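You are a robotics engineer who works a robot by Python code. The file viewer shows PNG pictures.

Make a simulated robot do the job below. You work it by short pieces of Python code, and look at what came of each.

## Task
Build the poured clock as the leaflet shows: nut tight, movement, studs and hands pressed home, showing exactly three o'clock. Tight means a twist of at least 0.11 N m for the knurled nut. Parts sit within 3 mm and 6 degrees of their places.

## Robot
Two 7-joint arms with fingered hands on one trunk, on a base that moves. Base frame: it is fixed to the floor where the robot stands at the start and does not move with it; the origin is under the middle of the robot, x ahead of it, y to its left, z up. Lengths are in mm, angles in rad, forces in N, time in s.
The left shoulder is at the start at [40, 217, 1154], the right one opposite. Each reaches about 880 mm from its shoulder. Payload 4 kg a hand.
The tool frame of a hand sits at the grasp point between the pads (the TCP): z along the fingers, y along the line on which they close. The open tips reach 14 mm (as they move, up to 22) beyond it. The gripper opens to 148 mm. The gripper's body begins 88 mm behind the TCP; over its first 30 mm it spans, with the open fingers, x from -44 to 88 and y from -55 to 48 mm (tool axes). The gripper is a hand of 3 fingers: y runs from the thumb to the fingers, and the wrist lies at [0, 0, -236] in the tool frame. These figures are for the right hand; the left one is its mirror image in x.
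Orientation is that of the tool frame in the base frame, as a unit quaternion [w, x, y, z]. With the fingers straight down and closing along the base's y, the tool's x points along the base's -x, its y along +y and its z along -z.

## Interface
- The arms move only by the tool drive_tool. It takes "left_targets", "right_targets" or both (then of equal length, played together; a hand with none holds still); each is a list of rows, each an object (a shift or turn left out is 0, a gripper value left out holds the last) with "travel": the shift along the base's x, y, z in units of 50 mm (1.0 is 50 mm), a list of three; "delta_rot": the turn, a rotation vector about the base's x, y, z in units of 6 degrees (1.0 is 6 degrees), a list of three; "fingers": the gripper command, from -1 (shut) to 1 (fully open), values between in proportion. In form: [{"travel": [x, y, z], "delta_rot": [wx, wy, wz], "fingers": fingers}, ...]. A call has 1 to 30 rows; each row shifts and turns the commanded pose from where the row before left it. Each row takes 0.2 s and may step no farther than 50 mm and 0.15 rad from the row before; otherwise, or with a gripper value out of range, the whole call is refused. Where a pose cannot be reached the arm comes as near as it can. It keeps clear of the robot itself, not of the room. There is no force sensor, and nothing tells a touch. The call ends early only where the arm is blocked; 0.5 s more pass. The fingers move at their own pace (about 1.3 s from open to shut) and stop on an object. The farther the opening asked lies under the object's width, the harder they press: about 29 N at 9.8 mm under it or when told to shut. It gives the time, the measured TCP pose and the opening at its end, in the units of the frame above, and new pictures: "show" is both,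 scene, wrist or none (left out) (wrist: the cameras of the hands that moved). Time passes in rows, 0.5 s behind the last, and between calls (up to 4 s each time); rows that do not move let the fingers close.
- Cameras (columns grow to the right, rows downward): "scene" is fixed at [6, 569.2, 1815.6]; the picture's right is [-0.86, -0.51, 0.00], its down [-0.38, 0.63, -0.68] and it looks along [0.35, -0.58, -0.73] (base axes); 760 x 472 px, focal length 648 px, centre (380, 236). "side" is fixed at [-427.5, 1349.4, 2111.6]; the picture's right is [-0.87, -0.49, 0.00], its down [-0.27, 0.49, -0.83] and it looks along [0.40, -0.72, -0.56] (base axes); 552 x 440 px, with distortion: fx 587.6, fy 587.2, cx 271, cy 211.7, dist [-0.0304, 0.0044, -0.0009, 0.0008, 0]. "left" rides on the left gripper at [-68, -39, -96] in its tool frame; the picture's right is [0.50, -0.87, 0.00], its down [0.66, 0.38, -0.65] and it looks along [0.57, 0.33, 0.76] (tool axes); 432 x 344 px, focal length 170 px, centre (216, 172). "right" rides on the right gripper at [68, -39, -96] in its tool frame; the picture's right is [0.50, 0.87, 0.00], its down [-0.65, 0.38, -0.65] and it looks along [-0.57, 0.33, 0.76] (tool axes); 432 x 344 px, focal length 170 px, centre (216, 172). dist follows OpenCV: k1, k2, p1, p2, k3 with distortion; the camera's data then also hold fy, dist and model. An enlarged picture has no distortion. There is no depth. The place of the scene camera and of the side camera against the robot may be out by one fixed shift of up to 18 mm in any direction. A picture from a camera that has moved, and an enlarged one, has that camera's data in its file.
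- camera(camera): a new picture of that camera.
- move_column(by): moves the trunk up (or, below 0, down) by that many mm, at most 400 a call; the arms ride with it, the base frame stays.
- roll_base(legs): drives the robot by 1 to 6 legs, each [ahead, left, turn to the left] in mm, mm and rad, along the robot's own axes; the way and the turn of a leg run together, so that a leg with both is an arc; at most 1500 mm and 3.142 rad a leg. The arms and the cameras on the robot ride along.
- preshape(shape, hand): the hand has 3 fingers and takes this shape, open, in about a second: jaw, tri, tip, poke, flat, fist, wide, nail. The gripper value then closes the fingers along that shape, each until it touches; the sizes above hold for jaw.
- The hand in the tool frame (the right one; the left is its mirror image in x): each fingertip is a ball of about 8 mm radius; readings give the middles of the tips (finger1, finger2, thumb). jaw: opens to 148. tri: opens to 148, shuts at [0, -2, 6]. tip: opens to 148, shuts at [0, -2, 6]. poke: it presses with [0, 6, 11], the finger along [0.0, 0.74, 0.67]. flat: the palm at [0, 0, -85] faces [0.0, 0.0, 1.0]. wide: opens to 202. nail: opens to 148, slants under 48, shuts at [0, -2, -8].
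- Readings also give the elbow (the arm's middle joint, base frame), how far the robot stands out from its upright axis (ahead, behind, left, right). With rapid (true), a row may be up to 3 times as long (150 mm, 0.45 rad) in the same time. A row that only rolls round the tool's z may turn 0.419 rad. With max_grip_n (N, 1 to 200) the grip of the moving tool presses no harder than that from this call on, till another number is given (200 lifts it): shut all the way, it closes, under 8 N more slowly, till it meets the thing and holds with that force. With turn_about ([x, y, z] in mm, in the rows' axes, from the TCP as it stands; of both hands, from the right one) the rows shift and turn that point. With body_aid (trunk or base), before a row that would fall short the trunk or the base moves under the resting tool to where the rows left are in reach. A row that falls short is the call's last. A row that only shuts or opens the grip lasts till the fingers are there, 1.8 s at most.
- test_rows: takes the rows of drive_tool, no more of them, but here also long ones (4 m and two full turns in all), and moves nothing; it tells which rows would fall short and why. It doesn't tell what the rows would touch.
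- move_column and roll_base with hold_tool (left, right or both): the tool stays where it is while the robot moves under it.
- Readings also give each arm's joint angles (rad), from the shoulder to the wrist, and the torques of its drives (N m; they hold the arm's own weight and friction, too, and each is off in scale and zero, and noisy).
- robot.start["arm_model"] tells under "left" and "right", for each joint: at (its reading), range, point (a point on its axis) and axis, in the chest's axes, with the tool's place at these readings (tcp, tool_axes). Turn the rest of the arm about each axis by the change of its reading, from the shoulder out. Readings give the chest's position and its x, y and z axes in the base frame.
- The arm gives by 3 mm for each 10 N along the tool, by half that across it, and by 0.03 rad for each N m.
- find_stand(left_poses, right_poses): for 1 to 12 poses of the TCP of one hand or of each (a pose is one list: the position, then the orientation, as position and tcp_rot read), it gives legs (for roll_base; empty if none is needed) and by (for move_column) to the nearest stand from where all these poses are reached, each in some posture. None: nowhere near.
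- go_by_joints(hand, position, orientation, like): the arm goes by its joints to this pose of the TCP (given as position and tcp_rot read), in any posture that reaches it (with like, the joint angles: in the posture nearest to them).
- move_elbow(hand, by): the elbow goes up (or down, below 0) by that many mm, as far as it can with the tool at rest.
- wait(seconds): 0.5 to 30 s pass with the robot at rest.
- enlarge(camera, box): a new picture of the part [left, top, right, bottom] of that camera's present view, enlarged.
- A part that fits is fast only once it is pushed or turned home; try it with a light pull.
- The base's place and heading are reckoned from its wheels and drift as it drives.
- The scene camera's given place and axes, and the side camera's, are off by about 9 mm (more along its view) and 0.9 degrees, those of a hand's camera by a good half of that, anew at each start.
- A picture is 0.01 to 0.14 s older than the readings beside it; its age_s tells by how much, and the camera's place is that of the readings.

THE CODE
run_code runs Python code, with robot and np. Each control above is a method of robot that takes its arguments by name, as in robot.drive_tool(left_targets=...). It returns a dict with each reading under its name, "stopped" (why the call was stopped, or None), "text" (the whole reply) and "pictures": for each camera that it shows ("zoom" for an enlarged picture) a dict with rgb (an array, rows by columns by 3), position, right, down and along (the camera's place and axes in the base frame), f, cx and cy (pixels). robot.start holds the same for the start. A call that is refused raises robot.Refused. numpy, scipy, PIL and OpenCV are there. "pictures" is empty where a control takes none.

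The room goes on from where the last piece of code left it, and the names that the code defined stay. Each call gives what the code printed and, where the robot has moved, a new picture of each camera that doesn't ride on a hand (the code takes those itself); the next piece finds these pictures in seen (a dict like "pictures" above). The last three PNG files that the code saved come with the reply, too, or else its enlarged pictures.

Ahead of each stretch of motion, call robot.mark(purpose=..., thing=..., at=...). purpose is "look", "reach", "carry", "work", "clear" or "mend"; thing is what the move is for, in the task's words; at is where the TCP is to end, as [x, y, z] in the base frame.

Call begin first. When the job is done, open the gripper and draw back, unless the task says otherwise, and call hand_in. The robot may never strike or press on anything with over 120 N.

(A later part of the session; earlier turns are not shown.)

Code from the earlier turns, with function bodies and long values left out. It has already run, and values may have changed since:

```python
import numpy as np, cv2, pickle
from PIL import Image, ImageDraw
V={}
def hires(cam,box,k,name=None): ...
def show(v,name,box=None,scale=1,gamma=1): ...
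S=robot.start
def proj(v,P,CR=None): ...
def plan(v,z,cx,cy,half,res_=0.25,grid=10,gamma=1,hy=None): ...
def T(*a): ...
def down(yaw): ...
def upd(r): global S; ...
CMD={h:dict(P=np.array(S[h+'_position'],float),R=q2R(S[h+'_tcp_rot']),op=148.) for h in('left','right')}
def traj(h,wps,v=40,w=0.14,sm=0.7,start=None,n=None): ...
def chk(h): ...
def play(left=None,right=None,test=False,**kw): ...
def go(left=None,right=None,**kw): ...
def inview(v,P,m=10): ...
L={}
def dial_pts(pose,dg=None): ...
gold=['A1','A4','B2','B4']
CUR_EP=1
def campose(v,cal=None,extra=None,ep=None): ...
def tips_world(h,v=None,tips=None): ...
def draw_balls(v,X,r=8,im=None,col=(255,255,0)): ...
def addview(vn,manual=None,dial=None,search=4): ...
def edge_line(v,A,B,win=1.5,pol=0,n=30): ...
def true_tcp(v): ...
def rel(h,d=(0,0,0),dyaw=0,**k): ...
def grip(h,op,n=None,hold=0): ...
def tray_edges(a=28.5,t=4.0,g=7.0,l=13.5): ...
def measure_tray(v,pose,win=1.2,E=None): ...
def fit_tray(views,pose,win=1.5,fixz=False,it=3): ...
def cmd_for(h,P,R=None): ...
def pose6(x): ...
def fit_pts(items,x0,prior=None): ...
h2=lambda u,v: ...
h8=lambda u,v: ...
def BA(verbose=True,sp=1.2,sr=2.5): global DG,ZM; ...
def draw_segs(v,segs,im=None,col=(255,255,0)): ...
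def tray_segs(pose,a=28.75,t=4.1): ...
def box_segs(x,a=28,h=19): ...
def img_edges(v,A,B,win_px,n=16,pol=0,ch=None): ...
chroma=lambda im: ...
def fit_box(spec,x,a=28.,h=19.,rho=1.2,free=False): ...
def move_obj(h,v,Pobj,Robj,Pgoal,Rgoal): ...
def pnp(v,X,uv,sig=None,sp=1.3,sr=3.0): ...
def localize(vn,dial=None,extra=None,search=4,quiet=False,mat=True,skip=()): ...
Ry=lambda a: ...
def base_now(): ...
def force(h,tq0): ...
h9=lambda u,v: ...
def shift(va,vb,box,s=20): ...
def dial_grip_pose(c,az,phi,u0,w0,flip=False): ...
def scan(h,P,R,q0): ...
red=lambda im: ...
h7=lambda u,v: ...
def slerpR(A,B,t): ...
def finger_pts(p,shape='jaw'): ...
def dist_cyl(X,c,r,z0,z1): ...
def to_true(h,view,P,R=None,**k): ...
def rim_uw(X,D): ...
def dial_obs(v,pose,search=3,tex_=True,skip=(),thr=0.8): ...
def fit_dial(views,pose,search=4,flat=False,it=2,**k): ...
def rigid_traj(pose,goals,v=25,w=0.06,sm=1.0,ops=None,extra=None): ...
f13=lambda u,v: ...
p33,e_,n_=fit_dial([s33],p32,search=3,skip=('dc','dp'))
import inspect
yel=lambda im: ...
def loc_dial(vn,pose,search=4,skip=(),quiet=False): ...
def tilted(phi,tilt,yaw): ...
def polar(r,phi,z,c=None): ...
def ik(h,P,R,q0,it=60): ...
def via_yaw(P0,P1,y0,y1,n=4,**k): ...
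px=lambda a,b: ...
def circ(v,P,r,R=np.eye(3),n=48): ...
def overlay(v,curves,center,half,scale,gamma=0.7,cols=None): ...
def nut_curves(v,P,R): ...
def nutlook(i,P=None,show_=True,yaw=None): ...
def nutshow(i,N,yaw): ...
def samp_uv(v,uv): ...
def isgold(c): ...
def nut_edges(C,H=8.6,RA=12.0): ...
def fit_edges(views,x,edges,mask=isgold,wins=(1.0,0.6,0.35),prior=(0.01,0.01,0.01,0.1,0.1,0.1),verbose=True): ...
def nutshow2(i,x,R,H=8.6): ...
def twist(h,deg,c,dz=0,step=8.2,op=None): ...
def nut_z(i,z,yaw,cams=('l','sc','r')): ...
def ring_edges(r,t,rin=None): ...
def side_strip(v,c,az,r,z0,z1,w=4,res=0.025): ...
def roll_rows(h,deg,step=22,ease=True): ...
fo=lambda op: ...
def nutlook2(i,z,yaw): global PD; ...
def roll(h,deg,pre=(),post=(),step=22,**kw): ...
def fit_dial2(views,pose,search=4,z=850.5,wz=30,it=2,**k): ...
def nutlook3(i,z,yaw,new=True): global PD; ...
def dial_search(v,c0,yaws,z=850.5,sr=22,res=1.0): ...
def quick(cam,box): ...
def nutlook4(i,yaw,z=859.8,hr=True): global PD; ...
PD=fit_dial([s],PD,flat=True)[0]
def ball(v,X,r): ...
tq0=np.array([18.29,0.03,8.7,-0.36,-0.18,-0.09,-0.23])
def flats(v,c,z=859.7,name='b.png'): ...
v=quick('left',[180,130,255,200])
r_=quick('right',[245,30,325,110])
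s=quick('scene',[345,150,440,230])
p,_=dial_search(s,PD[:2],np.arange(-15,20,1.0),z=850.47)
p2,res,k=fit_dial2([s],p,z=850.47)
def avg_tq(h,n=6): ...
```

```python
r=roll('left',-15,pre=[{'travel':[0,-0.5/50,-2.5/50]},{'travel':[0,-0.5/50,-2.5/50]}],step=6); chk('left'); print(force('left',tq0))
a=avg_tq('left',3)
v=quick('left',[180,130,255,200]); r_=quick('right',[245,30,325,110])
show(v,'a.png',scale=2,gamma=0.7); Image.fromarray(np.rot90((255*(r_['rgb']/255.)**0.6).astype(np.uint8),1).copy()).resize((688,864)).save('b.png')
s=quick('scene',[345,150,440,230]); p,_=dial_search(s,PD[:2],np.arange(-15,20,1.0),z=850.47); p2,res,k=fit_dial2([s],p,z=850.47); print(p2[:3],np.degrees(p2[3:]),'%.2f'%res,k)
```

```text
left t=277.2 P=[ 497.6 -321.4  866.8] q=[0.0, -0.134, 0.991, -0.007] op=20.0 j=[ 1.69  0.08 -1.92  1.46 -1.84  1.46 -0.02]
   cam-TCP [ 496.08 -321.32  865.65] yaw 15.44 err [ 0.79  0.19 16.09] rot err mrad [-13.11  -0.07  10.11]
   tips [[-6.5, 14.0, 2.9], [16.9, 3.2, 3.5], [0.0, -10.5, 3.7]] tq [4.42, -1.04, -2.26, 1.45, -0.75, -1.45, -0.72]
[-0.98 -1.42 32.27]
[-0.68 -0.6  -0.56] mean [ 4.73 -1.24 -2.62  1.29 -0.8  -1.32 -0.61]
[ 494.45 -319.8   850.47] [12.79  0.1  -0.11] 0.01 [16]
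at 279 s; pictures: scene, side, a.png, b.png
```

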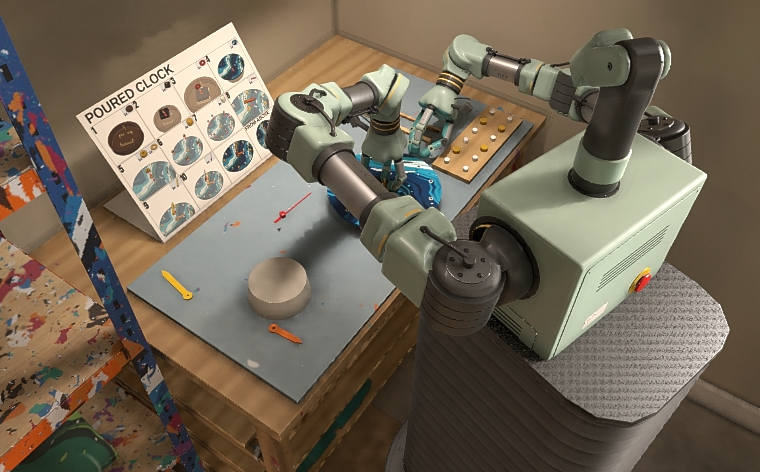

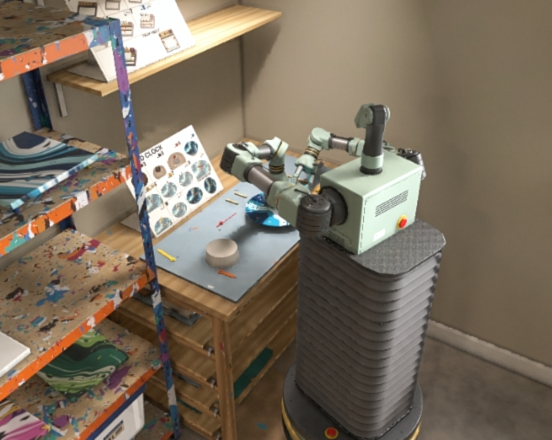

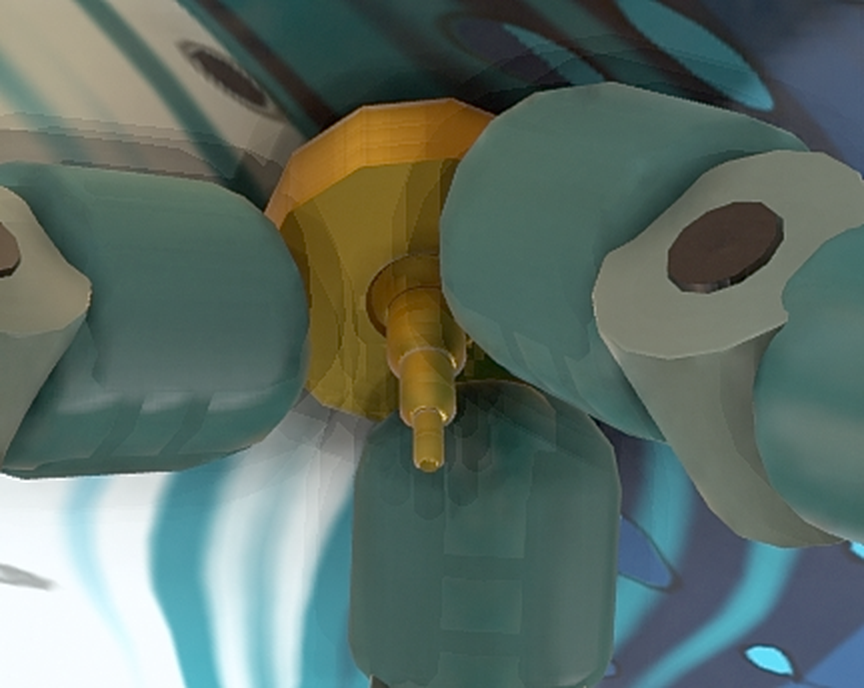

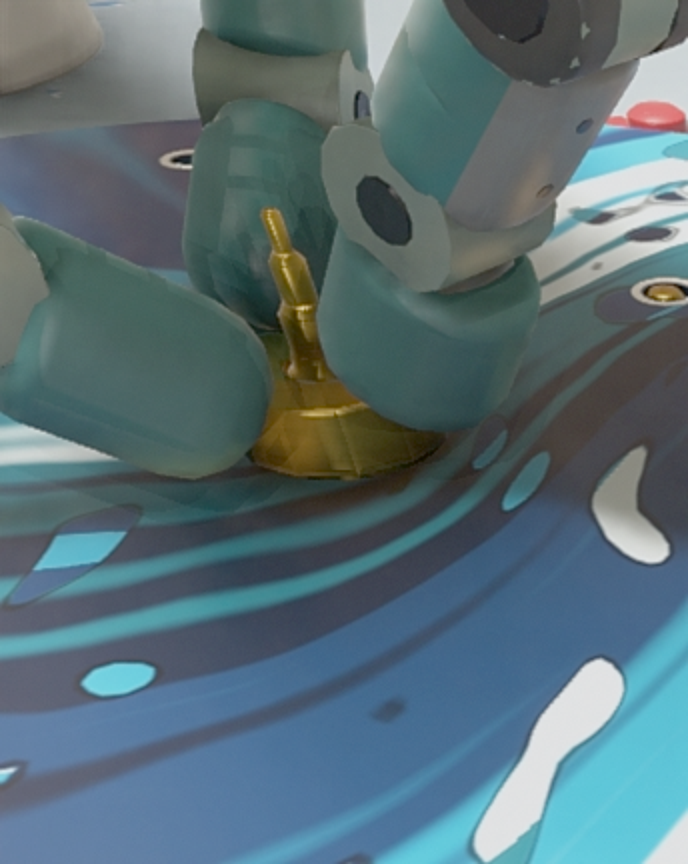

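```python
robot.mark(purpose='clear',thing='knurled nut',at=[495,-320,905])
t=traj('left',[rel('left',(-1,1,17),op=14,v=7),rel('left',(-1,1,24),op=30,v=10),rel('left',(-1,4,55),op=40,v=20)],sm=0.4); play(left=t); chk('left')
v=hires('left',[30,0,402,250],5,'l70'); s=hires('scene',[320,130,450,250],6,'sc70'); r_=hires('right',[100,0,400,260],6,'r70')
pd,res,n=fit_dial2([s],p2,z=850.47); print(pd[:3],np.degrees(pd[3:]),n); PD=fit_dial([s],np.r_[pd[:4],0,0],flat=True)[0]
loc_dial('l70',PD); loc_dial('r70',PD,search=6)
x,R=fit_edges([v,r_,s],[PD[0]+0.2,PD[1]-0.4,859.7,np.radians(22),0,0],lambda C:nut_edges(C,8.2),wins=(0.8,0.5,0.35),prior=(.1,.1,0.01,0.1,300,300))
Image.fromarray(np.hstack([plan(V['l67'],859.7,494.58,-320.2,16,0.05,grid=0,gamma=0.7),plan(v,859.7,x[0],x[1],16,0.05,grid=0,gamma=0.7)])).save('b.png')
Image.fromarray(np.hstack([side_strip(V['r68'],[494.58,-320.2],255,0,845,880,w=14,res=0.04),side_strip(r_,x,255,0,845,880,w=14,res=0.04)])).save('c.png')
```

```text
left t=280.3 P=[ 496.7 -315.4  904.7] q=[0.002, -0.127, 0.992, -0.002] op=39.1 j=[ 1.77  0.1  -1.9   1.51 -1.8   1.51 -0.05]
   cam-TCP [ 494.72 -316.87  905.24] yaw 14.63 err [0.43 0.64 0.69] rot err mrad [-2.94 -2.74 -4.02]
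   tips [[-24.0, 13.9, 7.1], [24.2, 15.1, 5.5], [-0.2, -27.9, 6.1]] tq [18.89, 0.65, 8.86, -0.51, 0.03, 0.14, -0.2]
[ 495.29 -320.2   850.47] [11.49  0.01  0.01] [23]
l70 n 34 med 0.06 max 1.12 e [ 0.63  1.25 -1.08 -0.07  2.01 -0.  ]
r70 n 38 med 0.04 max 0.33 e [ 0.6   2.81  1.26 -0.55  1.65  0.36]
pos [ 495.2  -321.2   859.92] yaw 21.8 tilt deg [-0. -0.] n [72, 79, 16] med 0.081
at 280 s; pictures: scene, side, b.png, c.png
```

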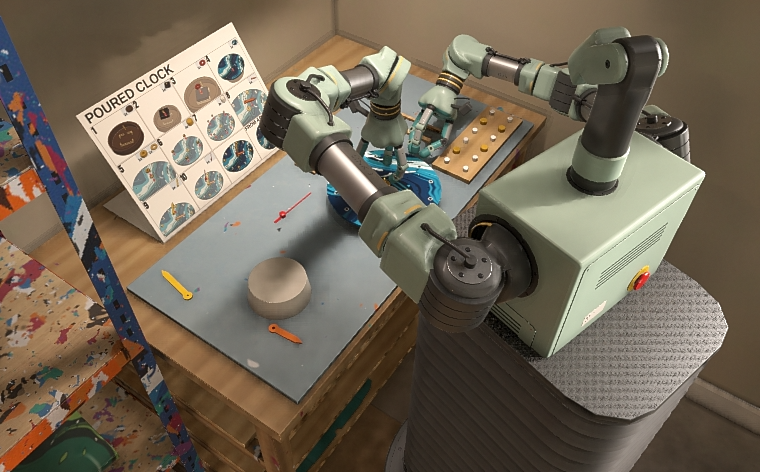

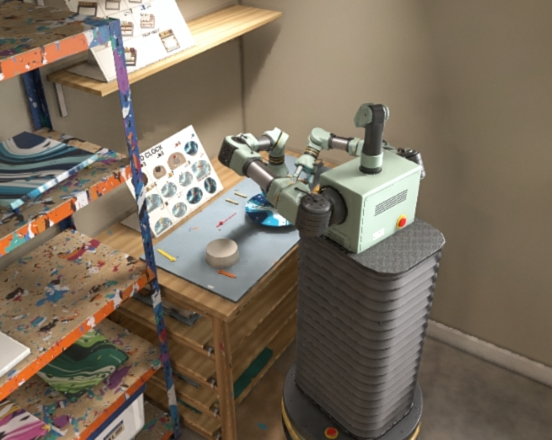

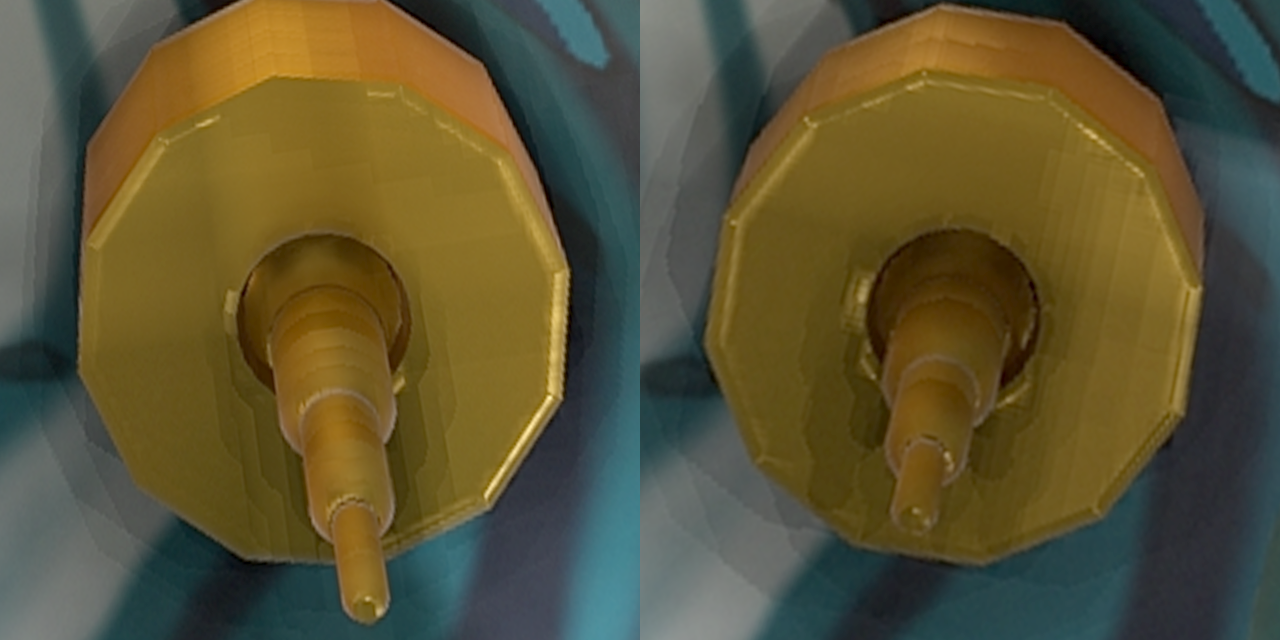

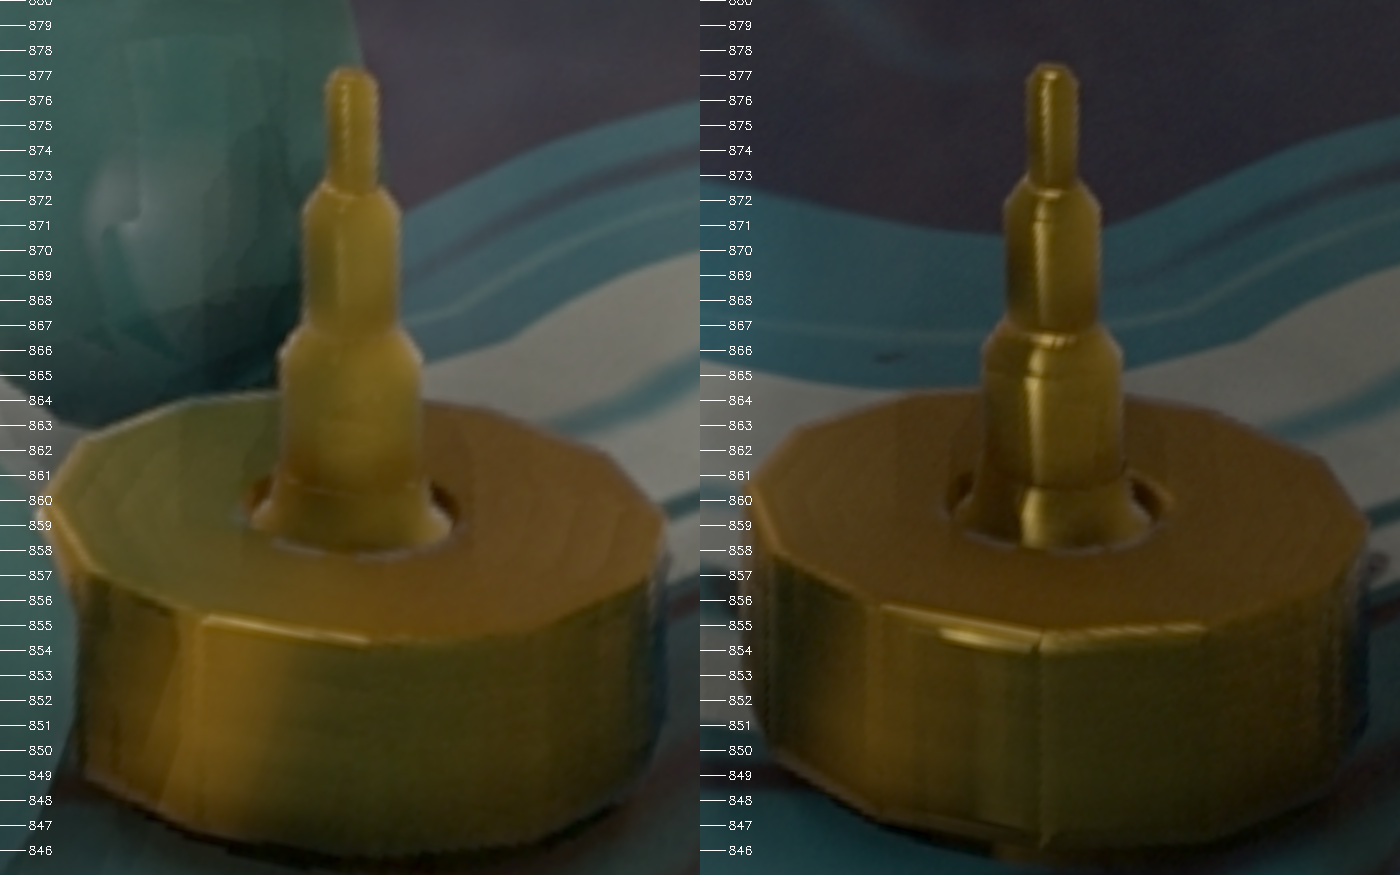

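```python
print({k:L[k].round(1) for k in gold}); D=dial_pts(PD); print({k:D[k].round(1) for k in('d12','d3','d6','d9','dp')})
robot.mark(purpose='clear',thing='knurled nut',at=[530,-110,930])
go(left=traj('left',[dict(P=[500,-270,922]),dict(P=[530,-110,930],R=down(0),op=30)]))
A1=L['A1']
robot.mark(purpose='reach',thing='gold stud',at=[float(A1[0]),float(A1[1]),822.0])
t=traj('right',[dict(P=CMD['right']['P']+[0,-12,25],op=30),dict(P=[445,-520,905],R=down(-34),op=148)])
q=S['right_joint angles']
for p in t[::2]:
    q,pts,e=ik('right',p['P'],p['R'],q); X=finger_pts(p); print(p['P'].round(0),round(p['op']),'minz %.0f'%X[:,2].min(),'dial %.0f'%dist_cyl(X,PD[:2],125,844,850.5).min(),q.round(2))
go(right=t); upd(robot.preshape(shape='nail',hand='right')); CMD['right']['op']=148; chk('right')
v=hires('right',[0,0,432,344],4,'r71'); localize('r71',PD); show(v,'a.png',scale=0.7)
```

```text
{'A1': array([ 424.4, -537.9,  834. ]), 'A4': array([ 414.9, -672.2,  834. ]), 'B2': array([ 371.4, -579.5,  834. ]), 'B4': array([ 365.6, -669.6,  834. ])}
{'d12': array([ 598.2, -299.3,  850.5]), 'd3': array([ 516.2, -423.1,  850.5]), 'd6': array([ 392.4, -341.1,  850.5]), 'd9': array([ 474.4, -217.3,  850.5]), 'dp': array([ 554.1, -308.2,  850.5])}
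[ 489. -470.  861.] 16 minz 851 dial 22 [ 1.12  0.63 -1.11  1.    2.68 -1.9   0.03]
[ 484. -484.  881.] 45 minz 866 dial 48 [ 1.19  0.66 -1.15  1.07  2.64 -1.94  0.08]
[ 473. -494.  889.] 74 minz 869 dial 58 [ 1.26  0.69 -1.2   1.24  2.5  -1.95  0.12]
[ 462. -505.  895.] 104 minz 877 dial 60 [ 1.32  0.72 -1.25  1.41  2.36 -1.99  0.18]
[ 451. -515.  902.] 133 minz 890 dial 57 [ 1.38  0.74 -1.31  1.59  2.23 -2.04  0.25]
[ 445. -520.  905.] 148 minz 899 dial 56 [ 1.4   0.74 -1.35  1.68  2.17 -2.08  0.29]
right t=286.2 P=[ 444.2 -520.1  906.9] q=[-0.001, 0.295, 0.955, 0.001] op=146.8 j=[ 1.41  0.75 -1.35  1.71  2.18 -2.1   0.32]
   cam-TCP [ 445.05 -519.66  905.79] yaw -34.25 err [0.05 0.34 0.79] rot err mrad [ 3.83  3.66 -4.43]
   tips [[71.2, 41.1, 5.6], [-71.4, 41.0, 6.2], [0.7, -81.6, 5.7]] tq [16.34, 1.37, 7.04, 0.84, 0.08, 0.0, 0.19]
r71 e [-1.17  1.04 -0.21 -1.04 -0.85 -0.12] {'m0': 0.04, 'm1': 0.01, 'm2': 0.1, 'm3': 0.12, 'm4': 0.03, 'm8': 0.05, 'm10': 0.01, 'm11': 0.24, 'm12': 0.04, 'm14': 0.02, 'm15': 0.02, 'm20': 0.04, 'm21': 0.21, 'd2': 0.06, 'd3': 0.01, 'd4': 0.05, 'd5': 0.13, 'd11': 0.02}
at 286 s; pictures: scene, side, a.png
```

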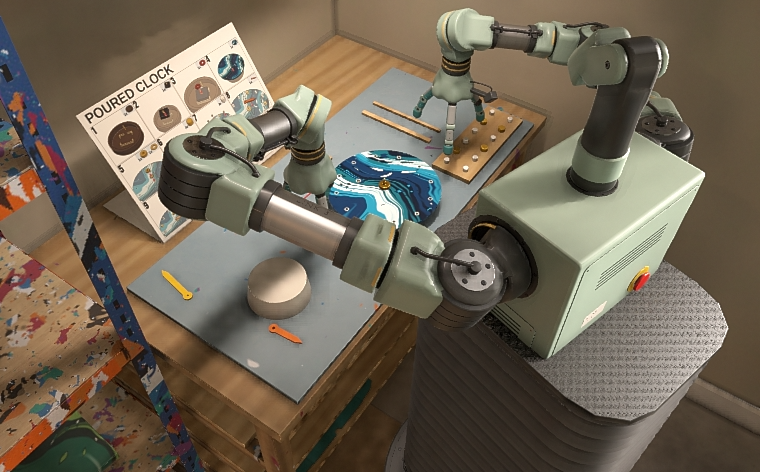

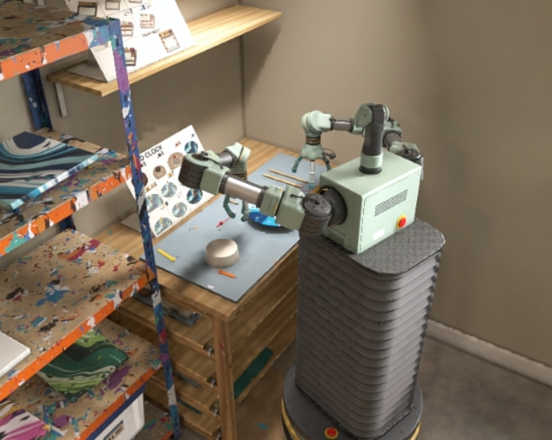

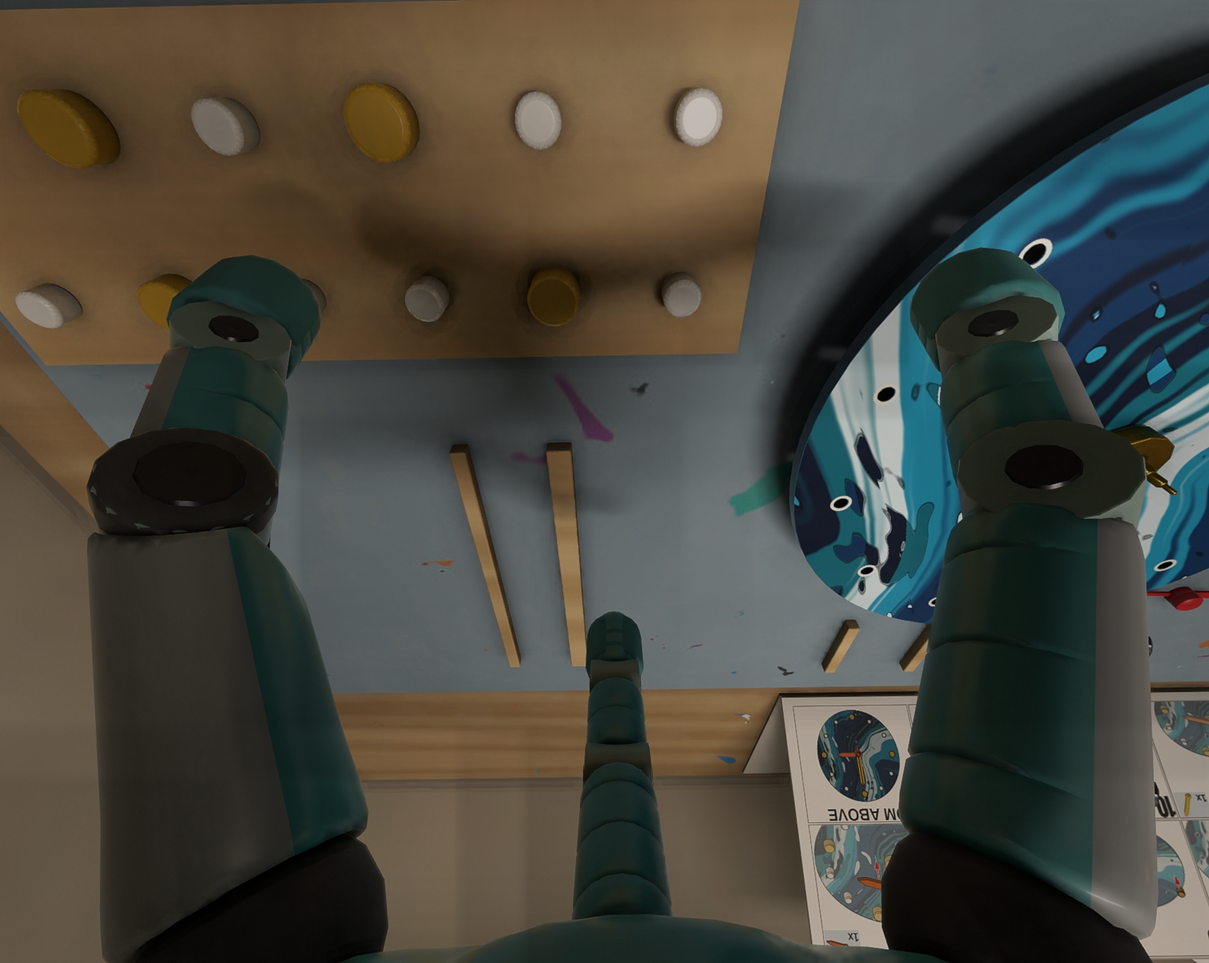

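```python
sb=hires('scene',[425,95,535,195],6,'scb')
def cyl_edges(r,H,ch=0.8):
    def f(C):
        E=[]; d=C/np.linalg.norm(C); el=np.arcsin(d[2]); az=np.arctan2(C[1],C[0])
        for a in np.radians(np.arange(0,360,7.5)):
            n=np.array([np.cos(a),np.sin(a),0]); t=np.array([-n[1],n[0],0]); c=np.cos(a-az)
            if c>0.15: E.append((n*r+[0,0,-H],t))
            elif c<-0.15:
                # rounded top edge: normal at right angles to the view
                s=np.arctan2(-c*np.cos(el),np.sin(el)); E.append((n*(r-ch+ch*np.cos(s))+[0,0,-ch+ch*np.sin(s)],t))
        for sg in(-1,1):
            n=np.array([np.cos(az+sg*np.pi/2),np.sin(az+sg*np.pi/2),0])
            for z in(0.25,0.5,0.75): E.append((n*r+[0,0,-H*z],np.array([0,0,1.])))
        return np.array([e[0] for e in E]),np.array([e[1] for e in E])
    return f
anyc=lambda c:np.ones(c.shape[:-1],bool)
views=[V['r71'],V['r33'],sb]
for k,r0 in(('A1',9),('A0',7)):
    for r in(r0-0.25,r0,r0+0.25):
        for H in(9,10):
            print(k,r,H,end=' '); fit_edges(views,np.r_[L[k][:2],833.8,0,0,0],cyl_edges(r,H),mask=anyc,wins=(1.2,0.7,0.4),prior=(.01,.01,.01,100,300,300))
print('board corner',T(V['r71'],np.array([737.5,352.5])/0.7,V['r33'],np.array([836.5,121])/0.6))
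lf=hires('scene',[245,105,295,160],6,'tmp'); show(lf,'a.png',scale=3)
s=hires('scene',[320,135,450,250],6,'sc71'); im=plan(V['sc41'],850.47,p33[0],p33[1],135,0.35,grid=0); Image.fromarray(im).save('b.png')
show(hires('right',[280,245,335,295],6,'tmp2'),'c.png',scale=3)
```

```text
A1 8.75 9 pos [ 423.64 -537.26  835.22] yaw -0.0 tilt deg [0. 0.] n [45, 39, 36] med 0.123
A1 8.75 10 pos [ 423.74 -537.25  836.05] yaw -0.0 tilt deg [0. 0.] n [44, 43, 45] med 0.144
A1 9 9 pos [ 423.92 -537.34  835.58] yaw 0.0 tilt deg [-0.  0.] n [46, 50, 50] med 0.094
A1 9 10 pos [ 423.93 -537.34  835.76] yaw 0.0 tilt deg [-0.  0.] n [47, 47, 47] med 0.102
A1 9.25 9 pos [ 423.82 -537.65  835.13] yaw -0.0 tilt deg [-0. -0.] n [33, 25, 43] med 0.080
A1 9.25 10 pos [ 423.81 -537.7   835.11] yaw -0.0 tilt deg [ 0. -0.] n [33, 25, 33] med 0.086
A0 6.75 9 pos [ 426.82 -492.55  835.21] yaw 0.0 tilt deg [-0. -0.] n [38, 29, 45] med 0.106
A0 6.75 10 pos [ 426.72 -492.56  835.24] yaw 0.0 tilt deg [-0.  0.] n [32, 33, 24] med 0.115
A0 7 9 pos [ 426.53 -492.73  835.22] yaw 0.0 tilt deg [ 0. -0.] n [31, 39, 35] med 0.117
A0 7 10 pos [ 426.65 -492.67  834.92] yaw 0.0 tilt deg [ 0. -0.] n [27, 40, 20] med 0.137
A0 7.25 9 pos [ 427.03 -492.9   834.4 ] yaw 0.0 tilt deg [-0. -0.] n [29, 22, 16] med 0.089
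A0 7.25 10 pos [ 426.36 -492.86  834.86] yaw 0.0 tilt deg [-0.  0.] n [26, 26, 17] med 0.130
board corner [ 453.52 -468.71  825.12]
at 286 s; pictures: a.png, b.png, c.png
```

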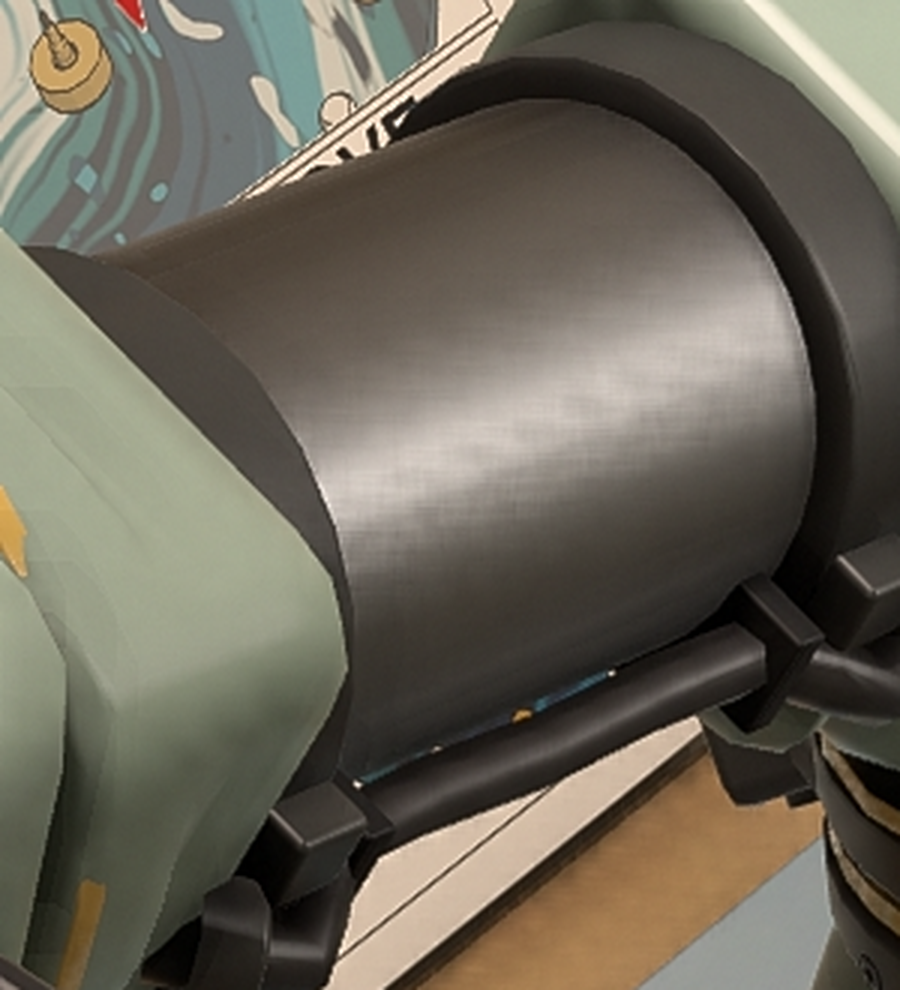

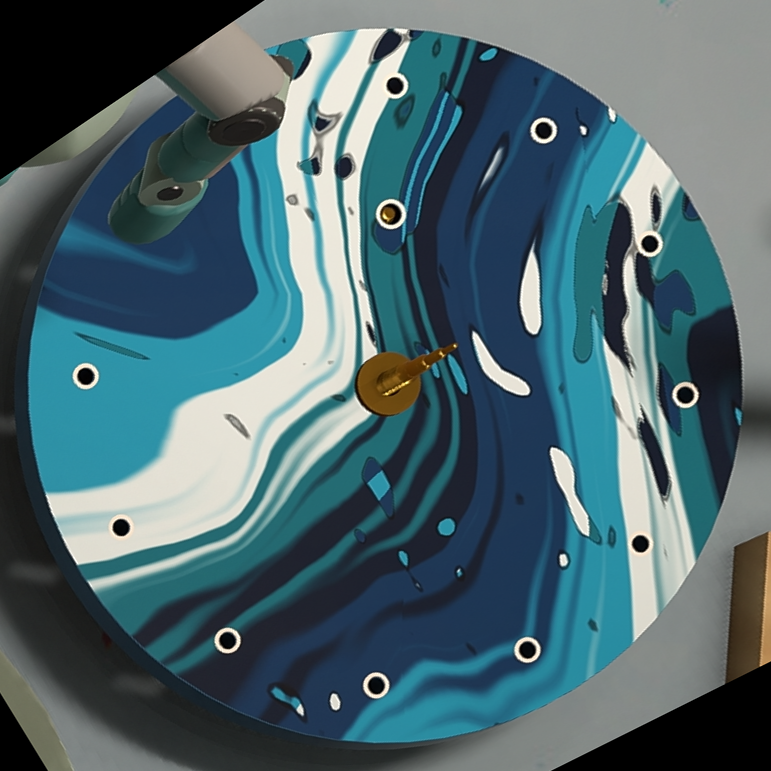

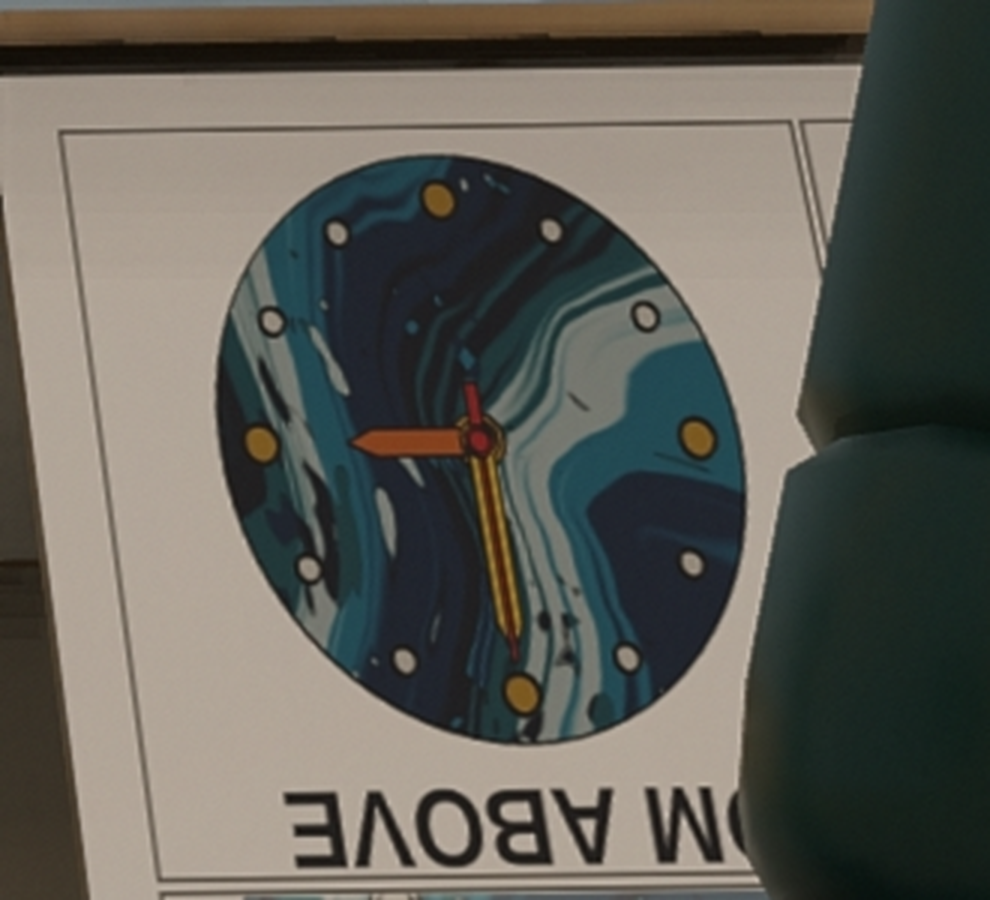

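```python
ST={}
for k in [a+str(i) for a in 'AB' for i in range(6)]:
    r=9 if k in gold else 7
    vs=[v for v in views if inview(v,L[k],25) and not(v is V['r71'] and k in('A3','A4'))]
    print(k,len(vs),end=' '); x,_=fit_edges(vs,np.r_[L[k][:2],835.2,0,0,0],cyl_edges(r,10),mask=anyc,wins=(1.5,1.0,0.7,0.4),prior=(.01,.01,1,100,300,300)); ST[k]=x[:3]
def cyl_curves(v,P,r,H): return [circ(v,P,r-0.3),circ(v,P-[0,0,H],r)]
for v,n,h,k_ in((V['r71'],'a',420,1.3),(sb,'b',290,1.8)):
    cs=sum([cyl_curves(v,ST[k],9 if k in gold else 7,10) for k in ST],[])
    c=proj(v,(ST['A1']+ST['B2'])/2) if n=='a' else np.array([330,300])
    Image.fromarray(overlay(v,cs,c,h,k_,cols=[(0,255,255),(255,0,255)]*12)[0]).save(n+'.png')
```

```text
A0 3 pos [ 426.47 -492.58  835.19] yaw 0.0 tilt deg [ 0. -0.] n [26, 32, 18] med 0.112
A1 3 pos [ 423.93 -537.35  835.74] yaw 0.0 tilt deg [-0.  0.] n [46, 47, 47] med 0.091
A2 3 pos [ 421.18 -583.31  834.28] yaw 0.0 tilt deg [-0. -0.] n [26, 19, 25] med 0.136
A3 2 pos [ 418.58 -627.37  835.18] yaw -0.0 tilt deg [-0. -0.] n [20, 18] med 0.078
A4 2 pos [ 415.06 -672.    836.38] yaw 0.0 tilt deg [-0. -0.] n [30, 25] med 0.050
A5 3 pos [ 412.2  -719.89  833.66] yaw 0.0 tilt deg [0. 0.] n [23, 21, 22] med 0.104
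B0 2 pos [ 376.46 -489.33  835.18] yaw 0.0 tilt deg [-0. -0.] n [33, 18] med 0.085
B1 2 pos [ 374.61 -535.31  834.03] yaw 0.0 tilt deg [-0.  0.] n [29, 20] med 0.064
B2 2 pos [ 371.02 -579.38  835.18] yaw -0.0 tilt deg [-0. -0.] n [40, 24] med 0.058
B3 2 pos [ 368.6  -624.06  835.2 ] yaw 0.0 tilt deg [ 0. -0.] n [21, 18] med 0.100
B4 2 pos [ 365.1  -670.38  834.56] yaw -0.0 tilt deg [ 0. -0.] n [30, 28] med 0.094
B5 1 pos [ 363.03 -714.27  835.2 ] yaw -0.0 tilt deg [0. 0.] n [21] med 0.134
at 286 s; pictures: a.png, b.png
```

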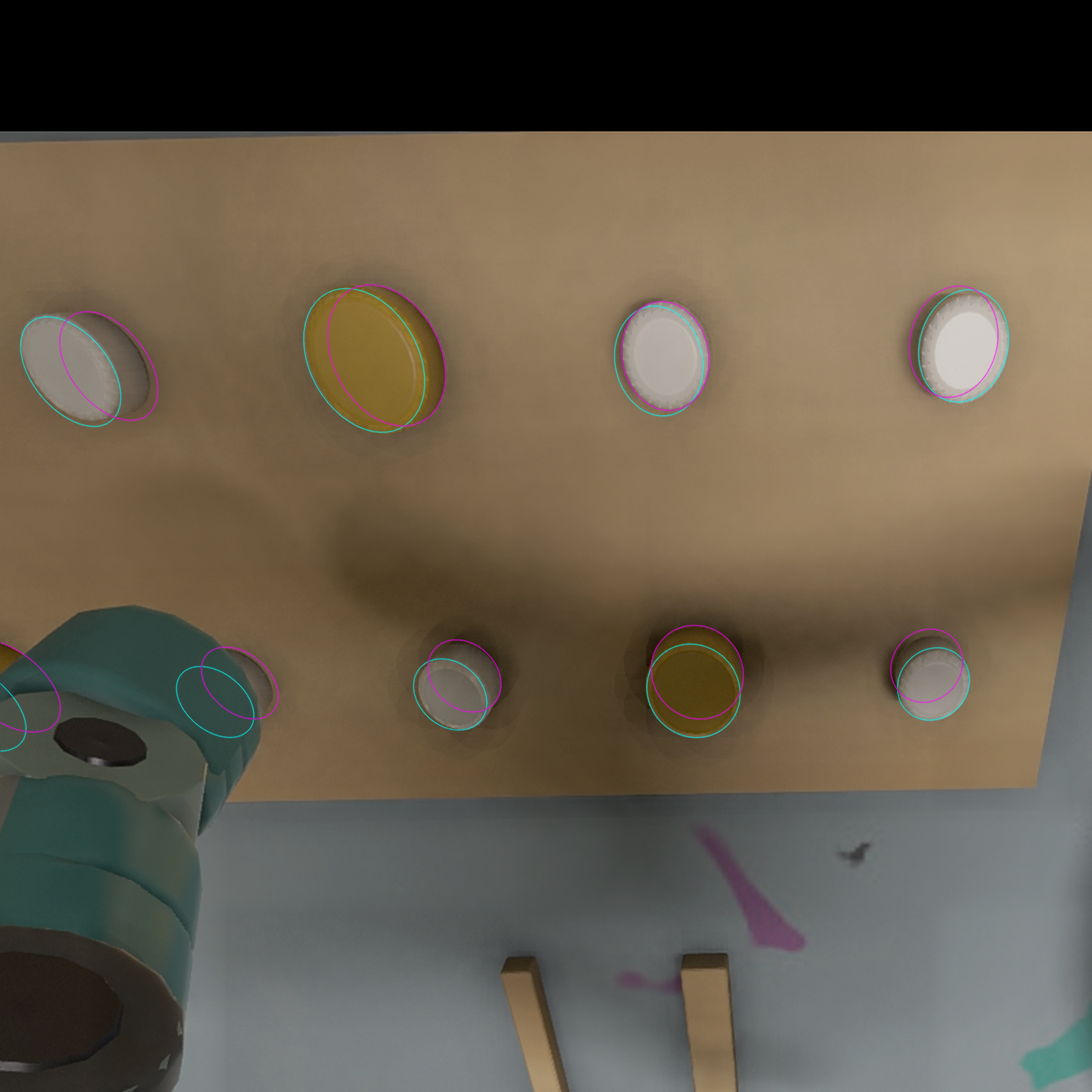

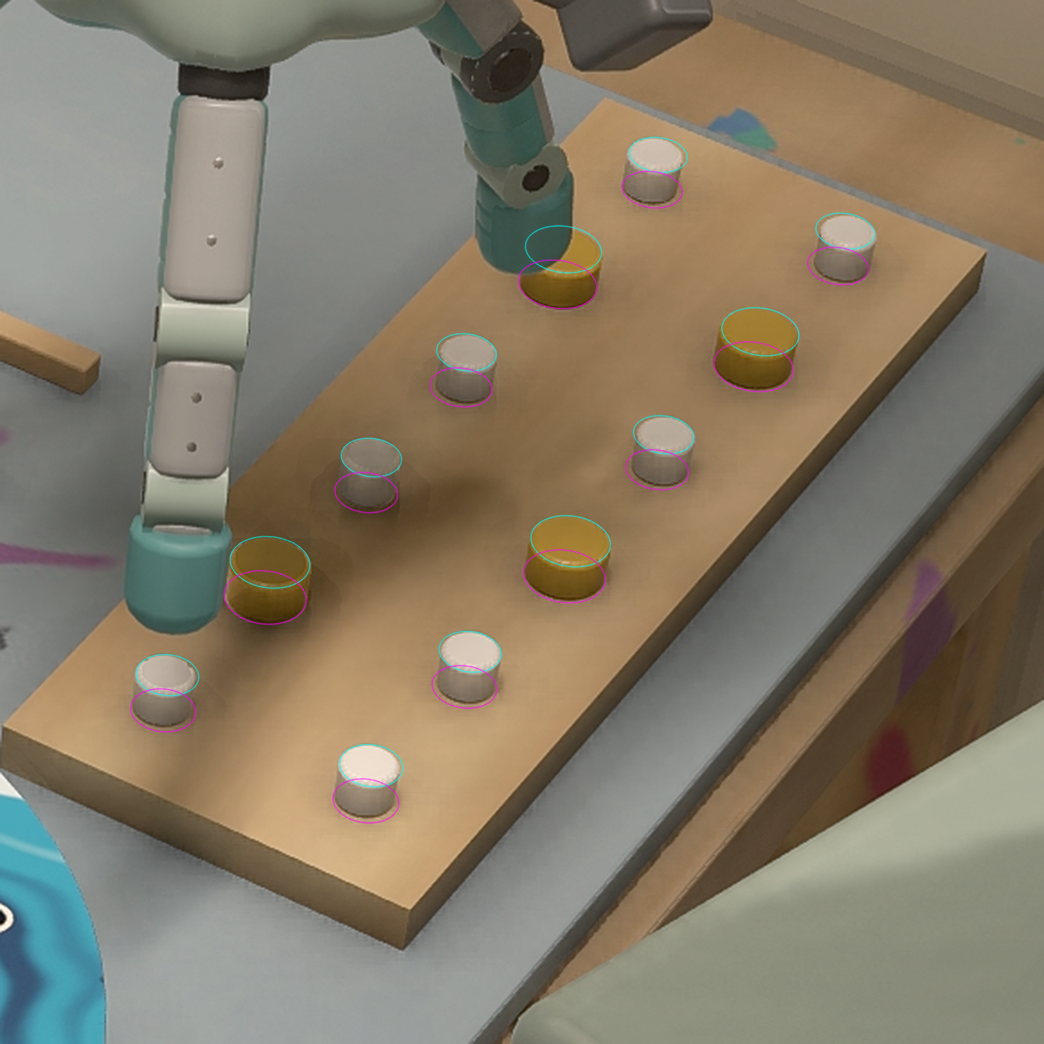

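```python
SR=lambda k:(9,10) if k in gold else (6.5,9)
for k in ST:
    r,H=SR(k)
    vs=[v for v in views if inview(v,L[k],25) and not(v is V['r71'] and k in('A3','A4'))]
    print(k,len(vs),end=' '); x,_=fit_edges(vs,np.r_[L[k][:2],825.4+H,0,0,0],cyl_edges(r,H),mask=anyc,wins=(1.0,0.7,0.4),prior=(.01,.01,1,100,300,300)); ST[k]=x[:3]
G=np.array([[1,k[0]=='B',int(k[1])] for k in ST],float); X=np.array([ST[k] for k in ST]); co=np.linalg.lstsq(G,X[:,:2],rcond=None)[0]; print(co,(G@co-X[:,:2]).round(1).T)
print('board z',[round(ST[k][2]-SR(k)[1],1) for k in ST])
```

```text
A0 3 pos [ 426.85 -492.33  835.48] yaw -0.0 tilt deg [-0.  0.] n [48, 42, 46] med 0.073
A1 3 pos [ 423.92 -537.35  835.75] yaw 0.0 tilt deg [-0.  0.] n [47, 47, 47] med 0.100
A2 3 pos [ 420.93 -582.11  835.79] yaw 0.0 tilt deg [0. 0.] n [48, 48, 41] med 0.092
A3 2 pos [ 417.99 -627.26  835.18] yaw 0.0 tilt deg [ 0. -0.] n [48, 44] med 0.078
A4 2 pos [ 415.06 -672.01  836.36] yaw 0.0 tilt deg [-0. -0.] n [30, 25] med 0.059
A5 3 pos [ 412.09 -717.02  835.38] yaw 0.0 tilt deg [-0. -0.] n [44, 46, 44] med 0.100
B0 2 pos [ 376.87 -489.04  835.42] yaw -0.0 tilt deg [0. 0.] n [42, 49] med 0.085
B1 2 pos [ 373.97 -534.1   835.19] yaw -0.0 tilt deg [-0. -0.] n [39, 48] med 0.084
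B2 2 pos [ 371.03 -579.39  835.17] yaw -0.0 tilt deg [-0. -0.] n [40, 24] med 0.057
B3 2 pos [ 368.06 -624.1   835.37] yaw 0.0 tilt deg [-0. -0.] n [49, 48] med 0.090
B4 2 pos [ 365.1  -669.18  836.06] yaw -0.0 tilt deg [-0. -0.] n [28, 34] med 0.066
B5 1 pos [ 362.55 -715.45  834.4 ] yaw 0.0 tilt deg [-0. -0.] n [41] med 0.093
[[ 426.78 -492.02]
 [ -49.88    2.8 ]
 [  -2.92  -45.06]] [[-0.1 -0.1  0.   0.   0.   0.1  0.   0.   0.   0.1  0.1 -0.3]
 [ 0.3  0.3 -0.   0.  -0.3 -0.3 -0.2 -0.2  0.  -0.3 -0.3  0.9]]
board z [np.float64(826.5), np.float64(825.7), np.float64(826.8), np.float64(826.2), np.float64(826.4), np.float64(826.4), np.float64(826.4), np.float64(826.2), np.float64(825.2), np.float64(826.4), np.float64(826.1), np.float64(825.4)]
at 286 s; pictures: none, as the robot has not moved
```

```python
co=np.array([[426.85,-492.25],[-49.9,3.0],[-2.94,-44.95]])
for k in ST: ST[k]=np.r_[np.array([1,k[0]=='B',int(k[1])],float)@co,835.4]
SR=lambda k:(9,9.3) if k in gold else (6.5,9.2)
ZB=825.9; LEFTOVER=set(ST)
def stud_obs(v,skip=()):
    o={}
    for k in LEFTOVER:
        if k in skip or not inview(v,ST[k],40): continue
        try:
            r,H=SR(k); n0=len(cyl_edges(r,H)(campose(v)[0]-ST[k])[0])
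            x,n,med=fit_edges2([v],np.r_[ST[k],0,0,0],cyl_edges(r,H),wins=(2.2,1.2,0.6,0.35),prior=(.01,.01,300,100,300,300))
            if n>0.6*n0 and med<0.13: o[k]=(ST[k],proj(v,x[:3]))
        except Exception as e: pass
    return o
src=inspect.getsource(fit_edges).replace('def fit_edges(','def fit_edges2(').replace('mask=isgold','mask=anyc').replace('verbose=True','verbose=False').replace('return x,Rf(x)','return x,int((np.abs(s.fun[:-6])<0.25).sum()),float(np.median(np.abs(s.fun[:-6])))')
exec(src)
def loc_board(vn,skip=()):
    v=V[vn]; v.setdefault('ep',CUR_EP); v.setdefault('e',np.zeros(6))
    localize(vn,PD,quiet=True) if False else None
    for it in range(2): localize(vn,None,extra=stud_obs(v,skip),quiet=it==0)
k='A1'; ZP=ZB-2.3
w1=to_true('right',V['r71'],np.r_[ST[k][:2]+[2,2],868],down(-34),op=40); w2=to_true('right',V['r71'],np.r_[ST[k][:2],848],down(-34),op=29,v=12); w3=to_true('right',V['r71'],np.r_[ST[k][:2],ZP+0.6],down(-34),op=29,v=12)
t=traj('right',[w1,w2,w3],sm=0.6); print(len(t))
for p in t: print(p['P'].round(0),round(p['op']))
```

```text
11
[ 444. -521.  903.] 141
[ 441. -524.  897.] 125
[ 438. -527.  890.] 104
[ 434. -530.  883.] 84
[ 431. -533.  876.] 64
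[ 428. -536.  868.] 46
[ 426. -537.  858.] 36
[ 425. -538.  847.] 31
[ 425. -538.  836.] 29
[ 425. -538.  827.] 29
[ 425. -538.  824.] 29
at 286 s; pictures: none, as the robot has not moved
```

```python
tqr=np.array(S['right_joint torques'])
go(right=t,max_grip_n=200); chk('right')
v=hires('right',[0,0,432,260],5,'r72'); loc_board('r72'); Pt,Rt=true_tcp(v); print(Pt,ST[k])
x,n,med=fit_edges2([v],np.r_[ST[k],0,0,0],cyl_edges(*SR(k)),wins=(2.2,1.2,0.6,0.35),prior=(.01,.01,300,100,300,300)); print(x[:3],n,med)
print('tips',Pt+np.array(S['right_fingertips'])@Rt.T)
show(v,'a.png',scale=0.6,gamma=0.7)
```

```text
right t=289.0 P=[ 423.7 -538.1  825.1] q=[0.001, 0.291, 0.957, -0.001] op=28.3 j=[ 1.2   0.8  -1.3   1.71  1.95 -1.96  0.17]
   cam-TCP [ 424.47 -537.78  825.33] yaw -33.74 err [-0.48  0.69  1.78] rot err mrad [ 0.04  2.63 -0.01]
   tips [[17.0, 9.9, -8.8], [-17.0, 10.6, -8.8], [0.8, -22.9, -7.8]] tq [15.48, 3.13, 6.78, 1.96, 0.08, -0.04, 0.2]
r72 e [ 0.16  0.39 -1.44  1.25 -1.06  0.41] {'m8': 0.02, 'm12': 0.06, 'm20': 0.13, 'm21': 0.09, 'B0': 0.11, 'B1': 0.05, 'A1': 0.22, 'B2': 0.06, 'A4': 0.09, 'B3': 0.07}
[ 424.73 -537.24  823.97] [ 423.91 -537.2   835.4 ]
[ 424.04 -537.39  835.4 ] 48 0.06951155592442539
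tips [[ 416.07 -519.56  832.73]
 [ 444.74 -537.85  832.8 ]
 [ 411.34 -555.84  831.78]]
at 289 s; pictures: scene, side, a.png
```

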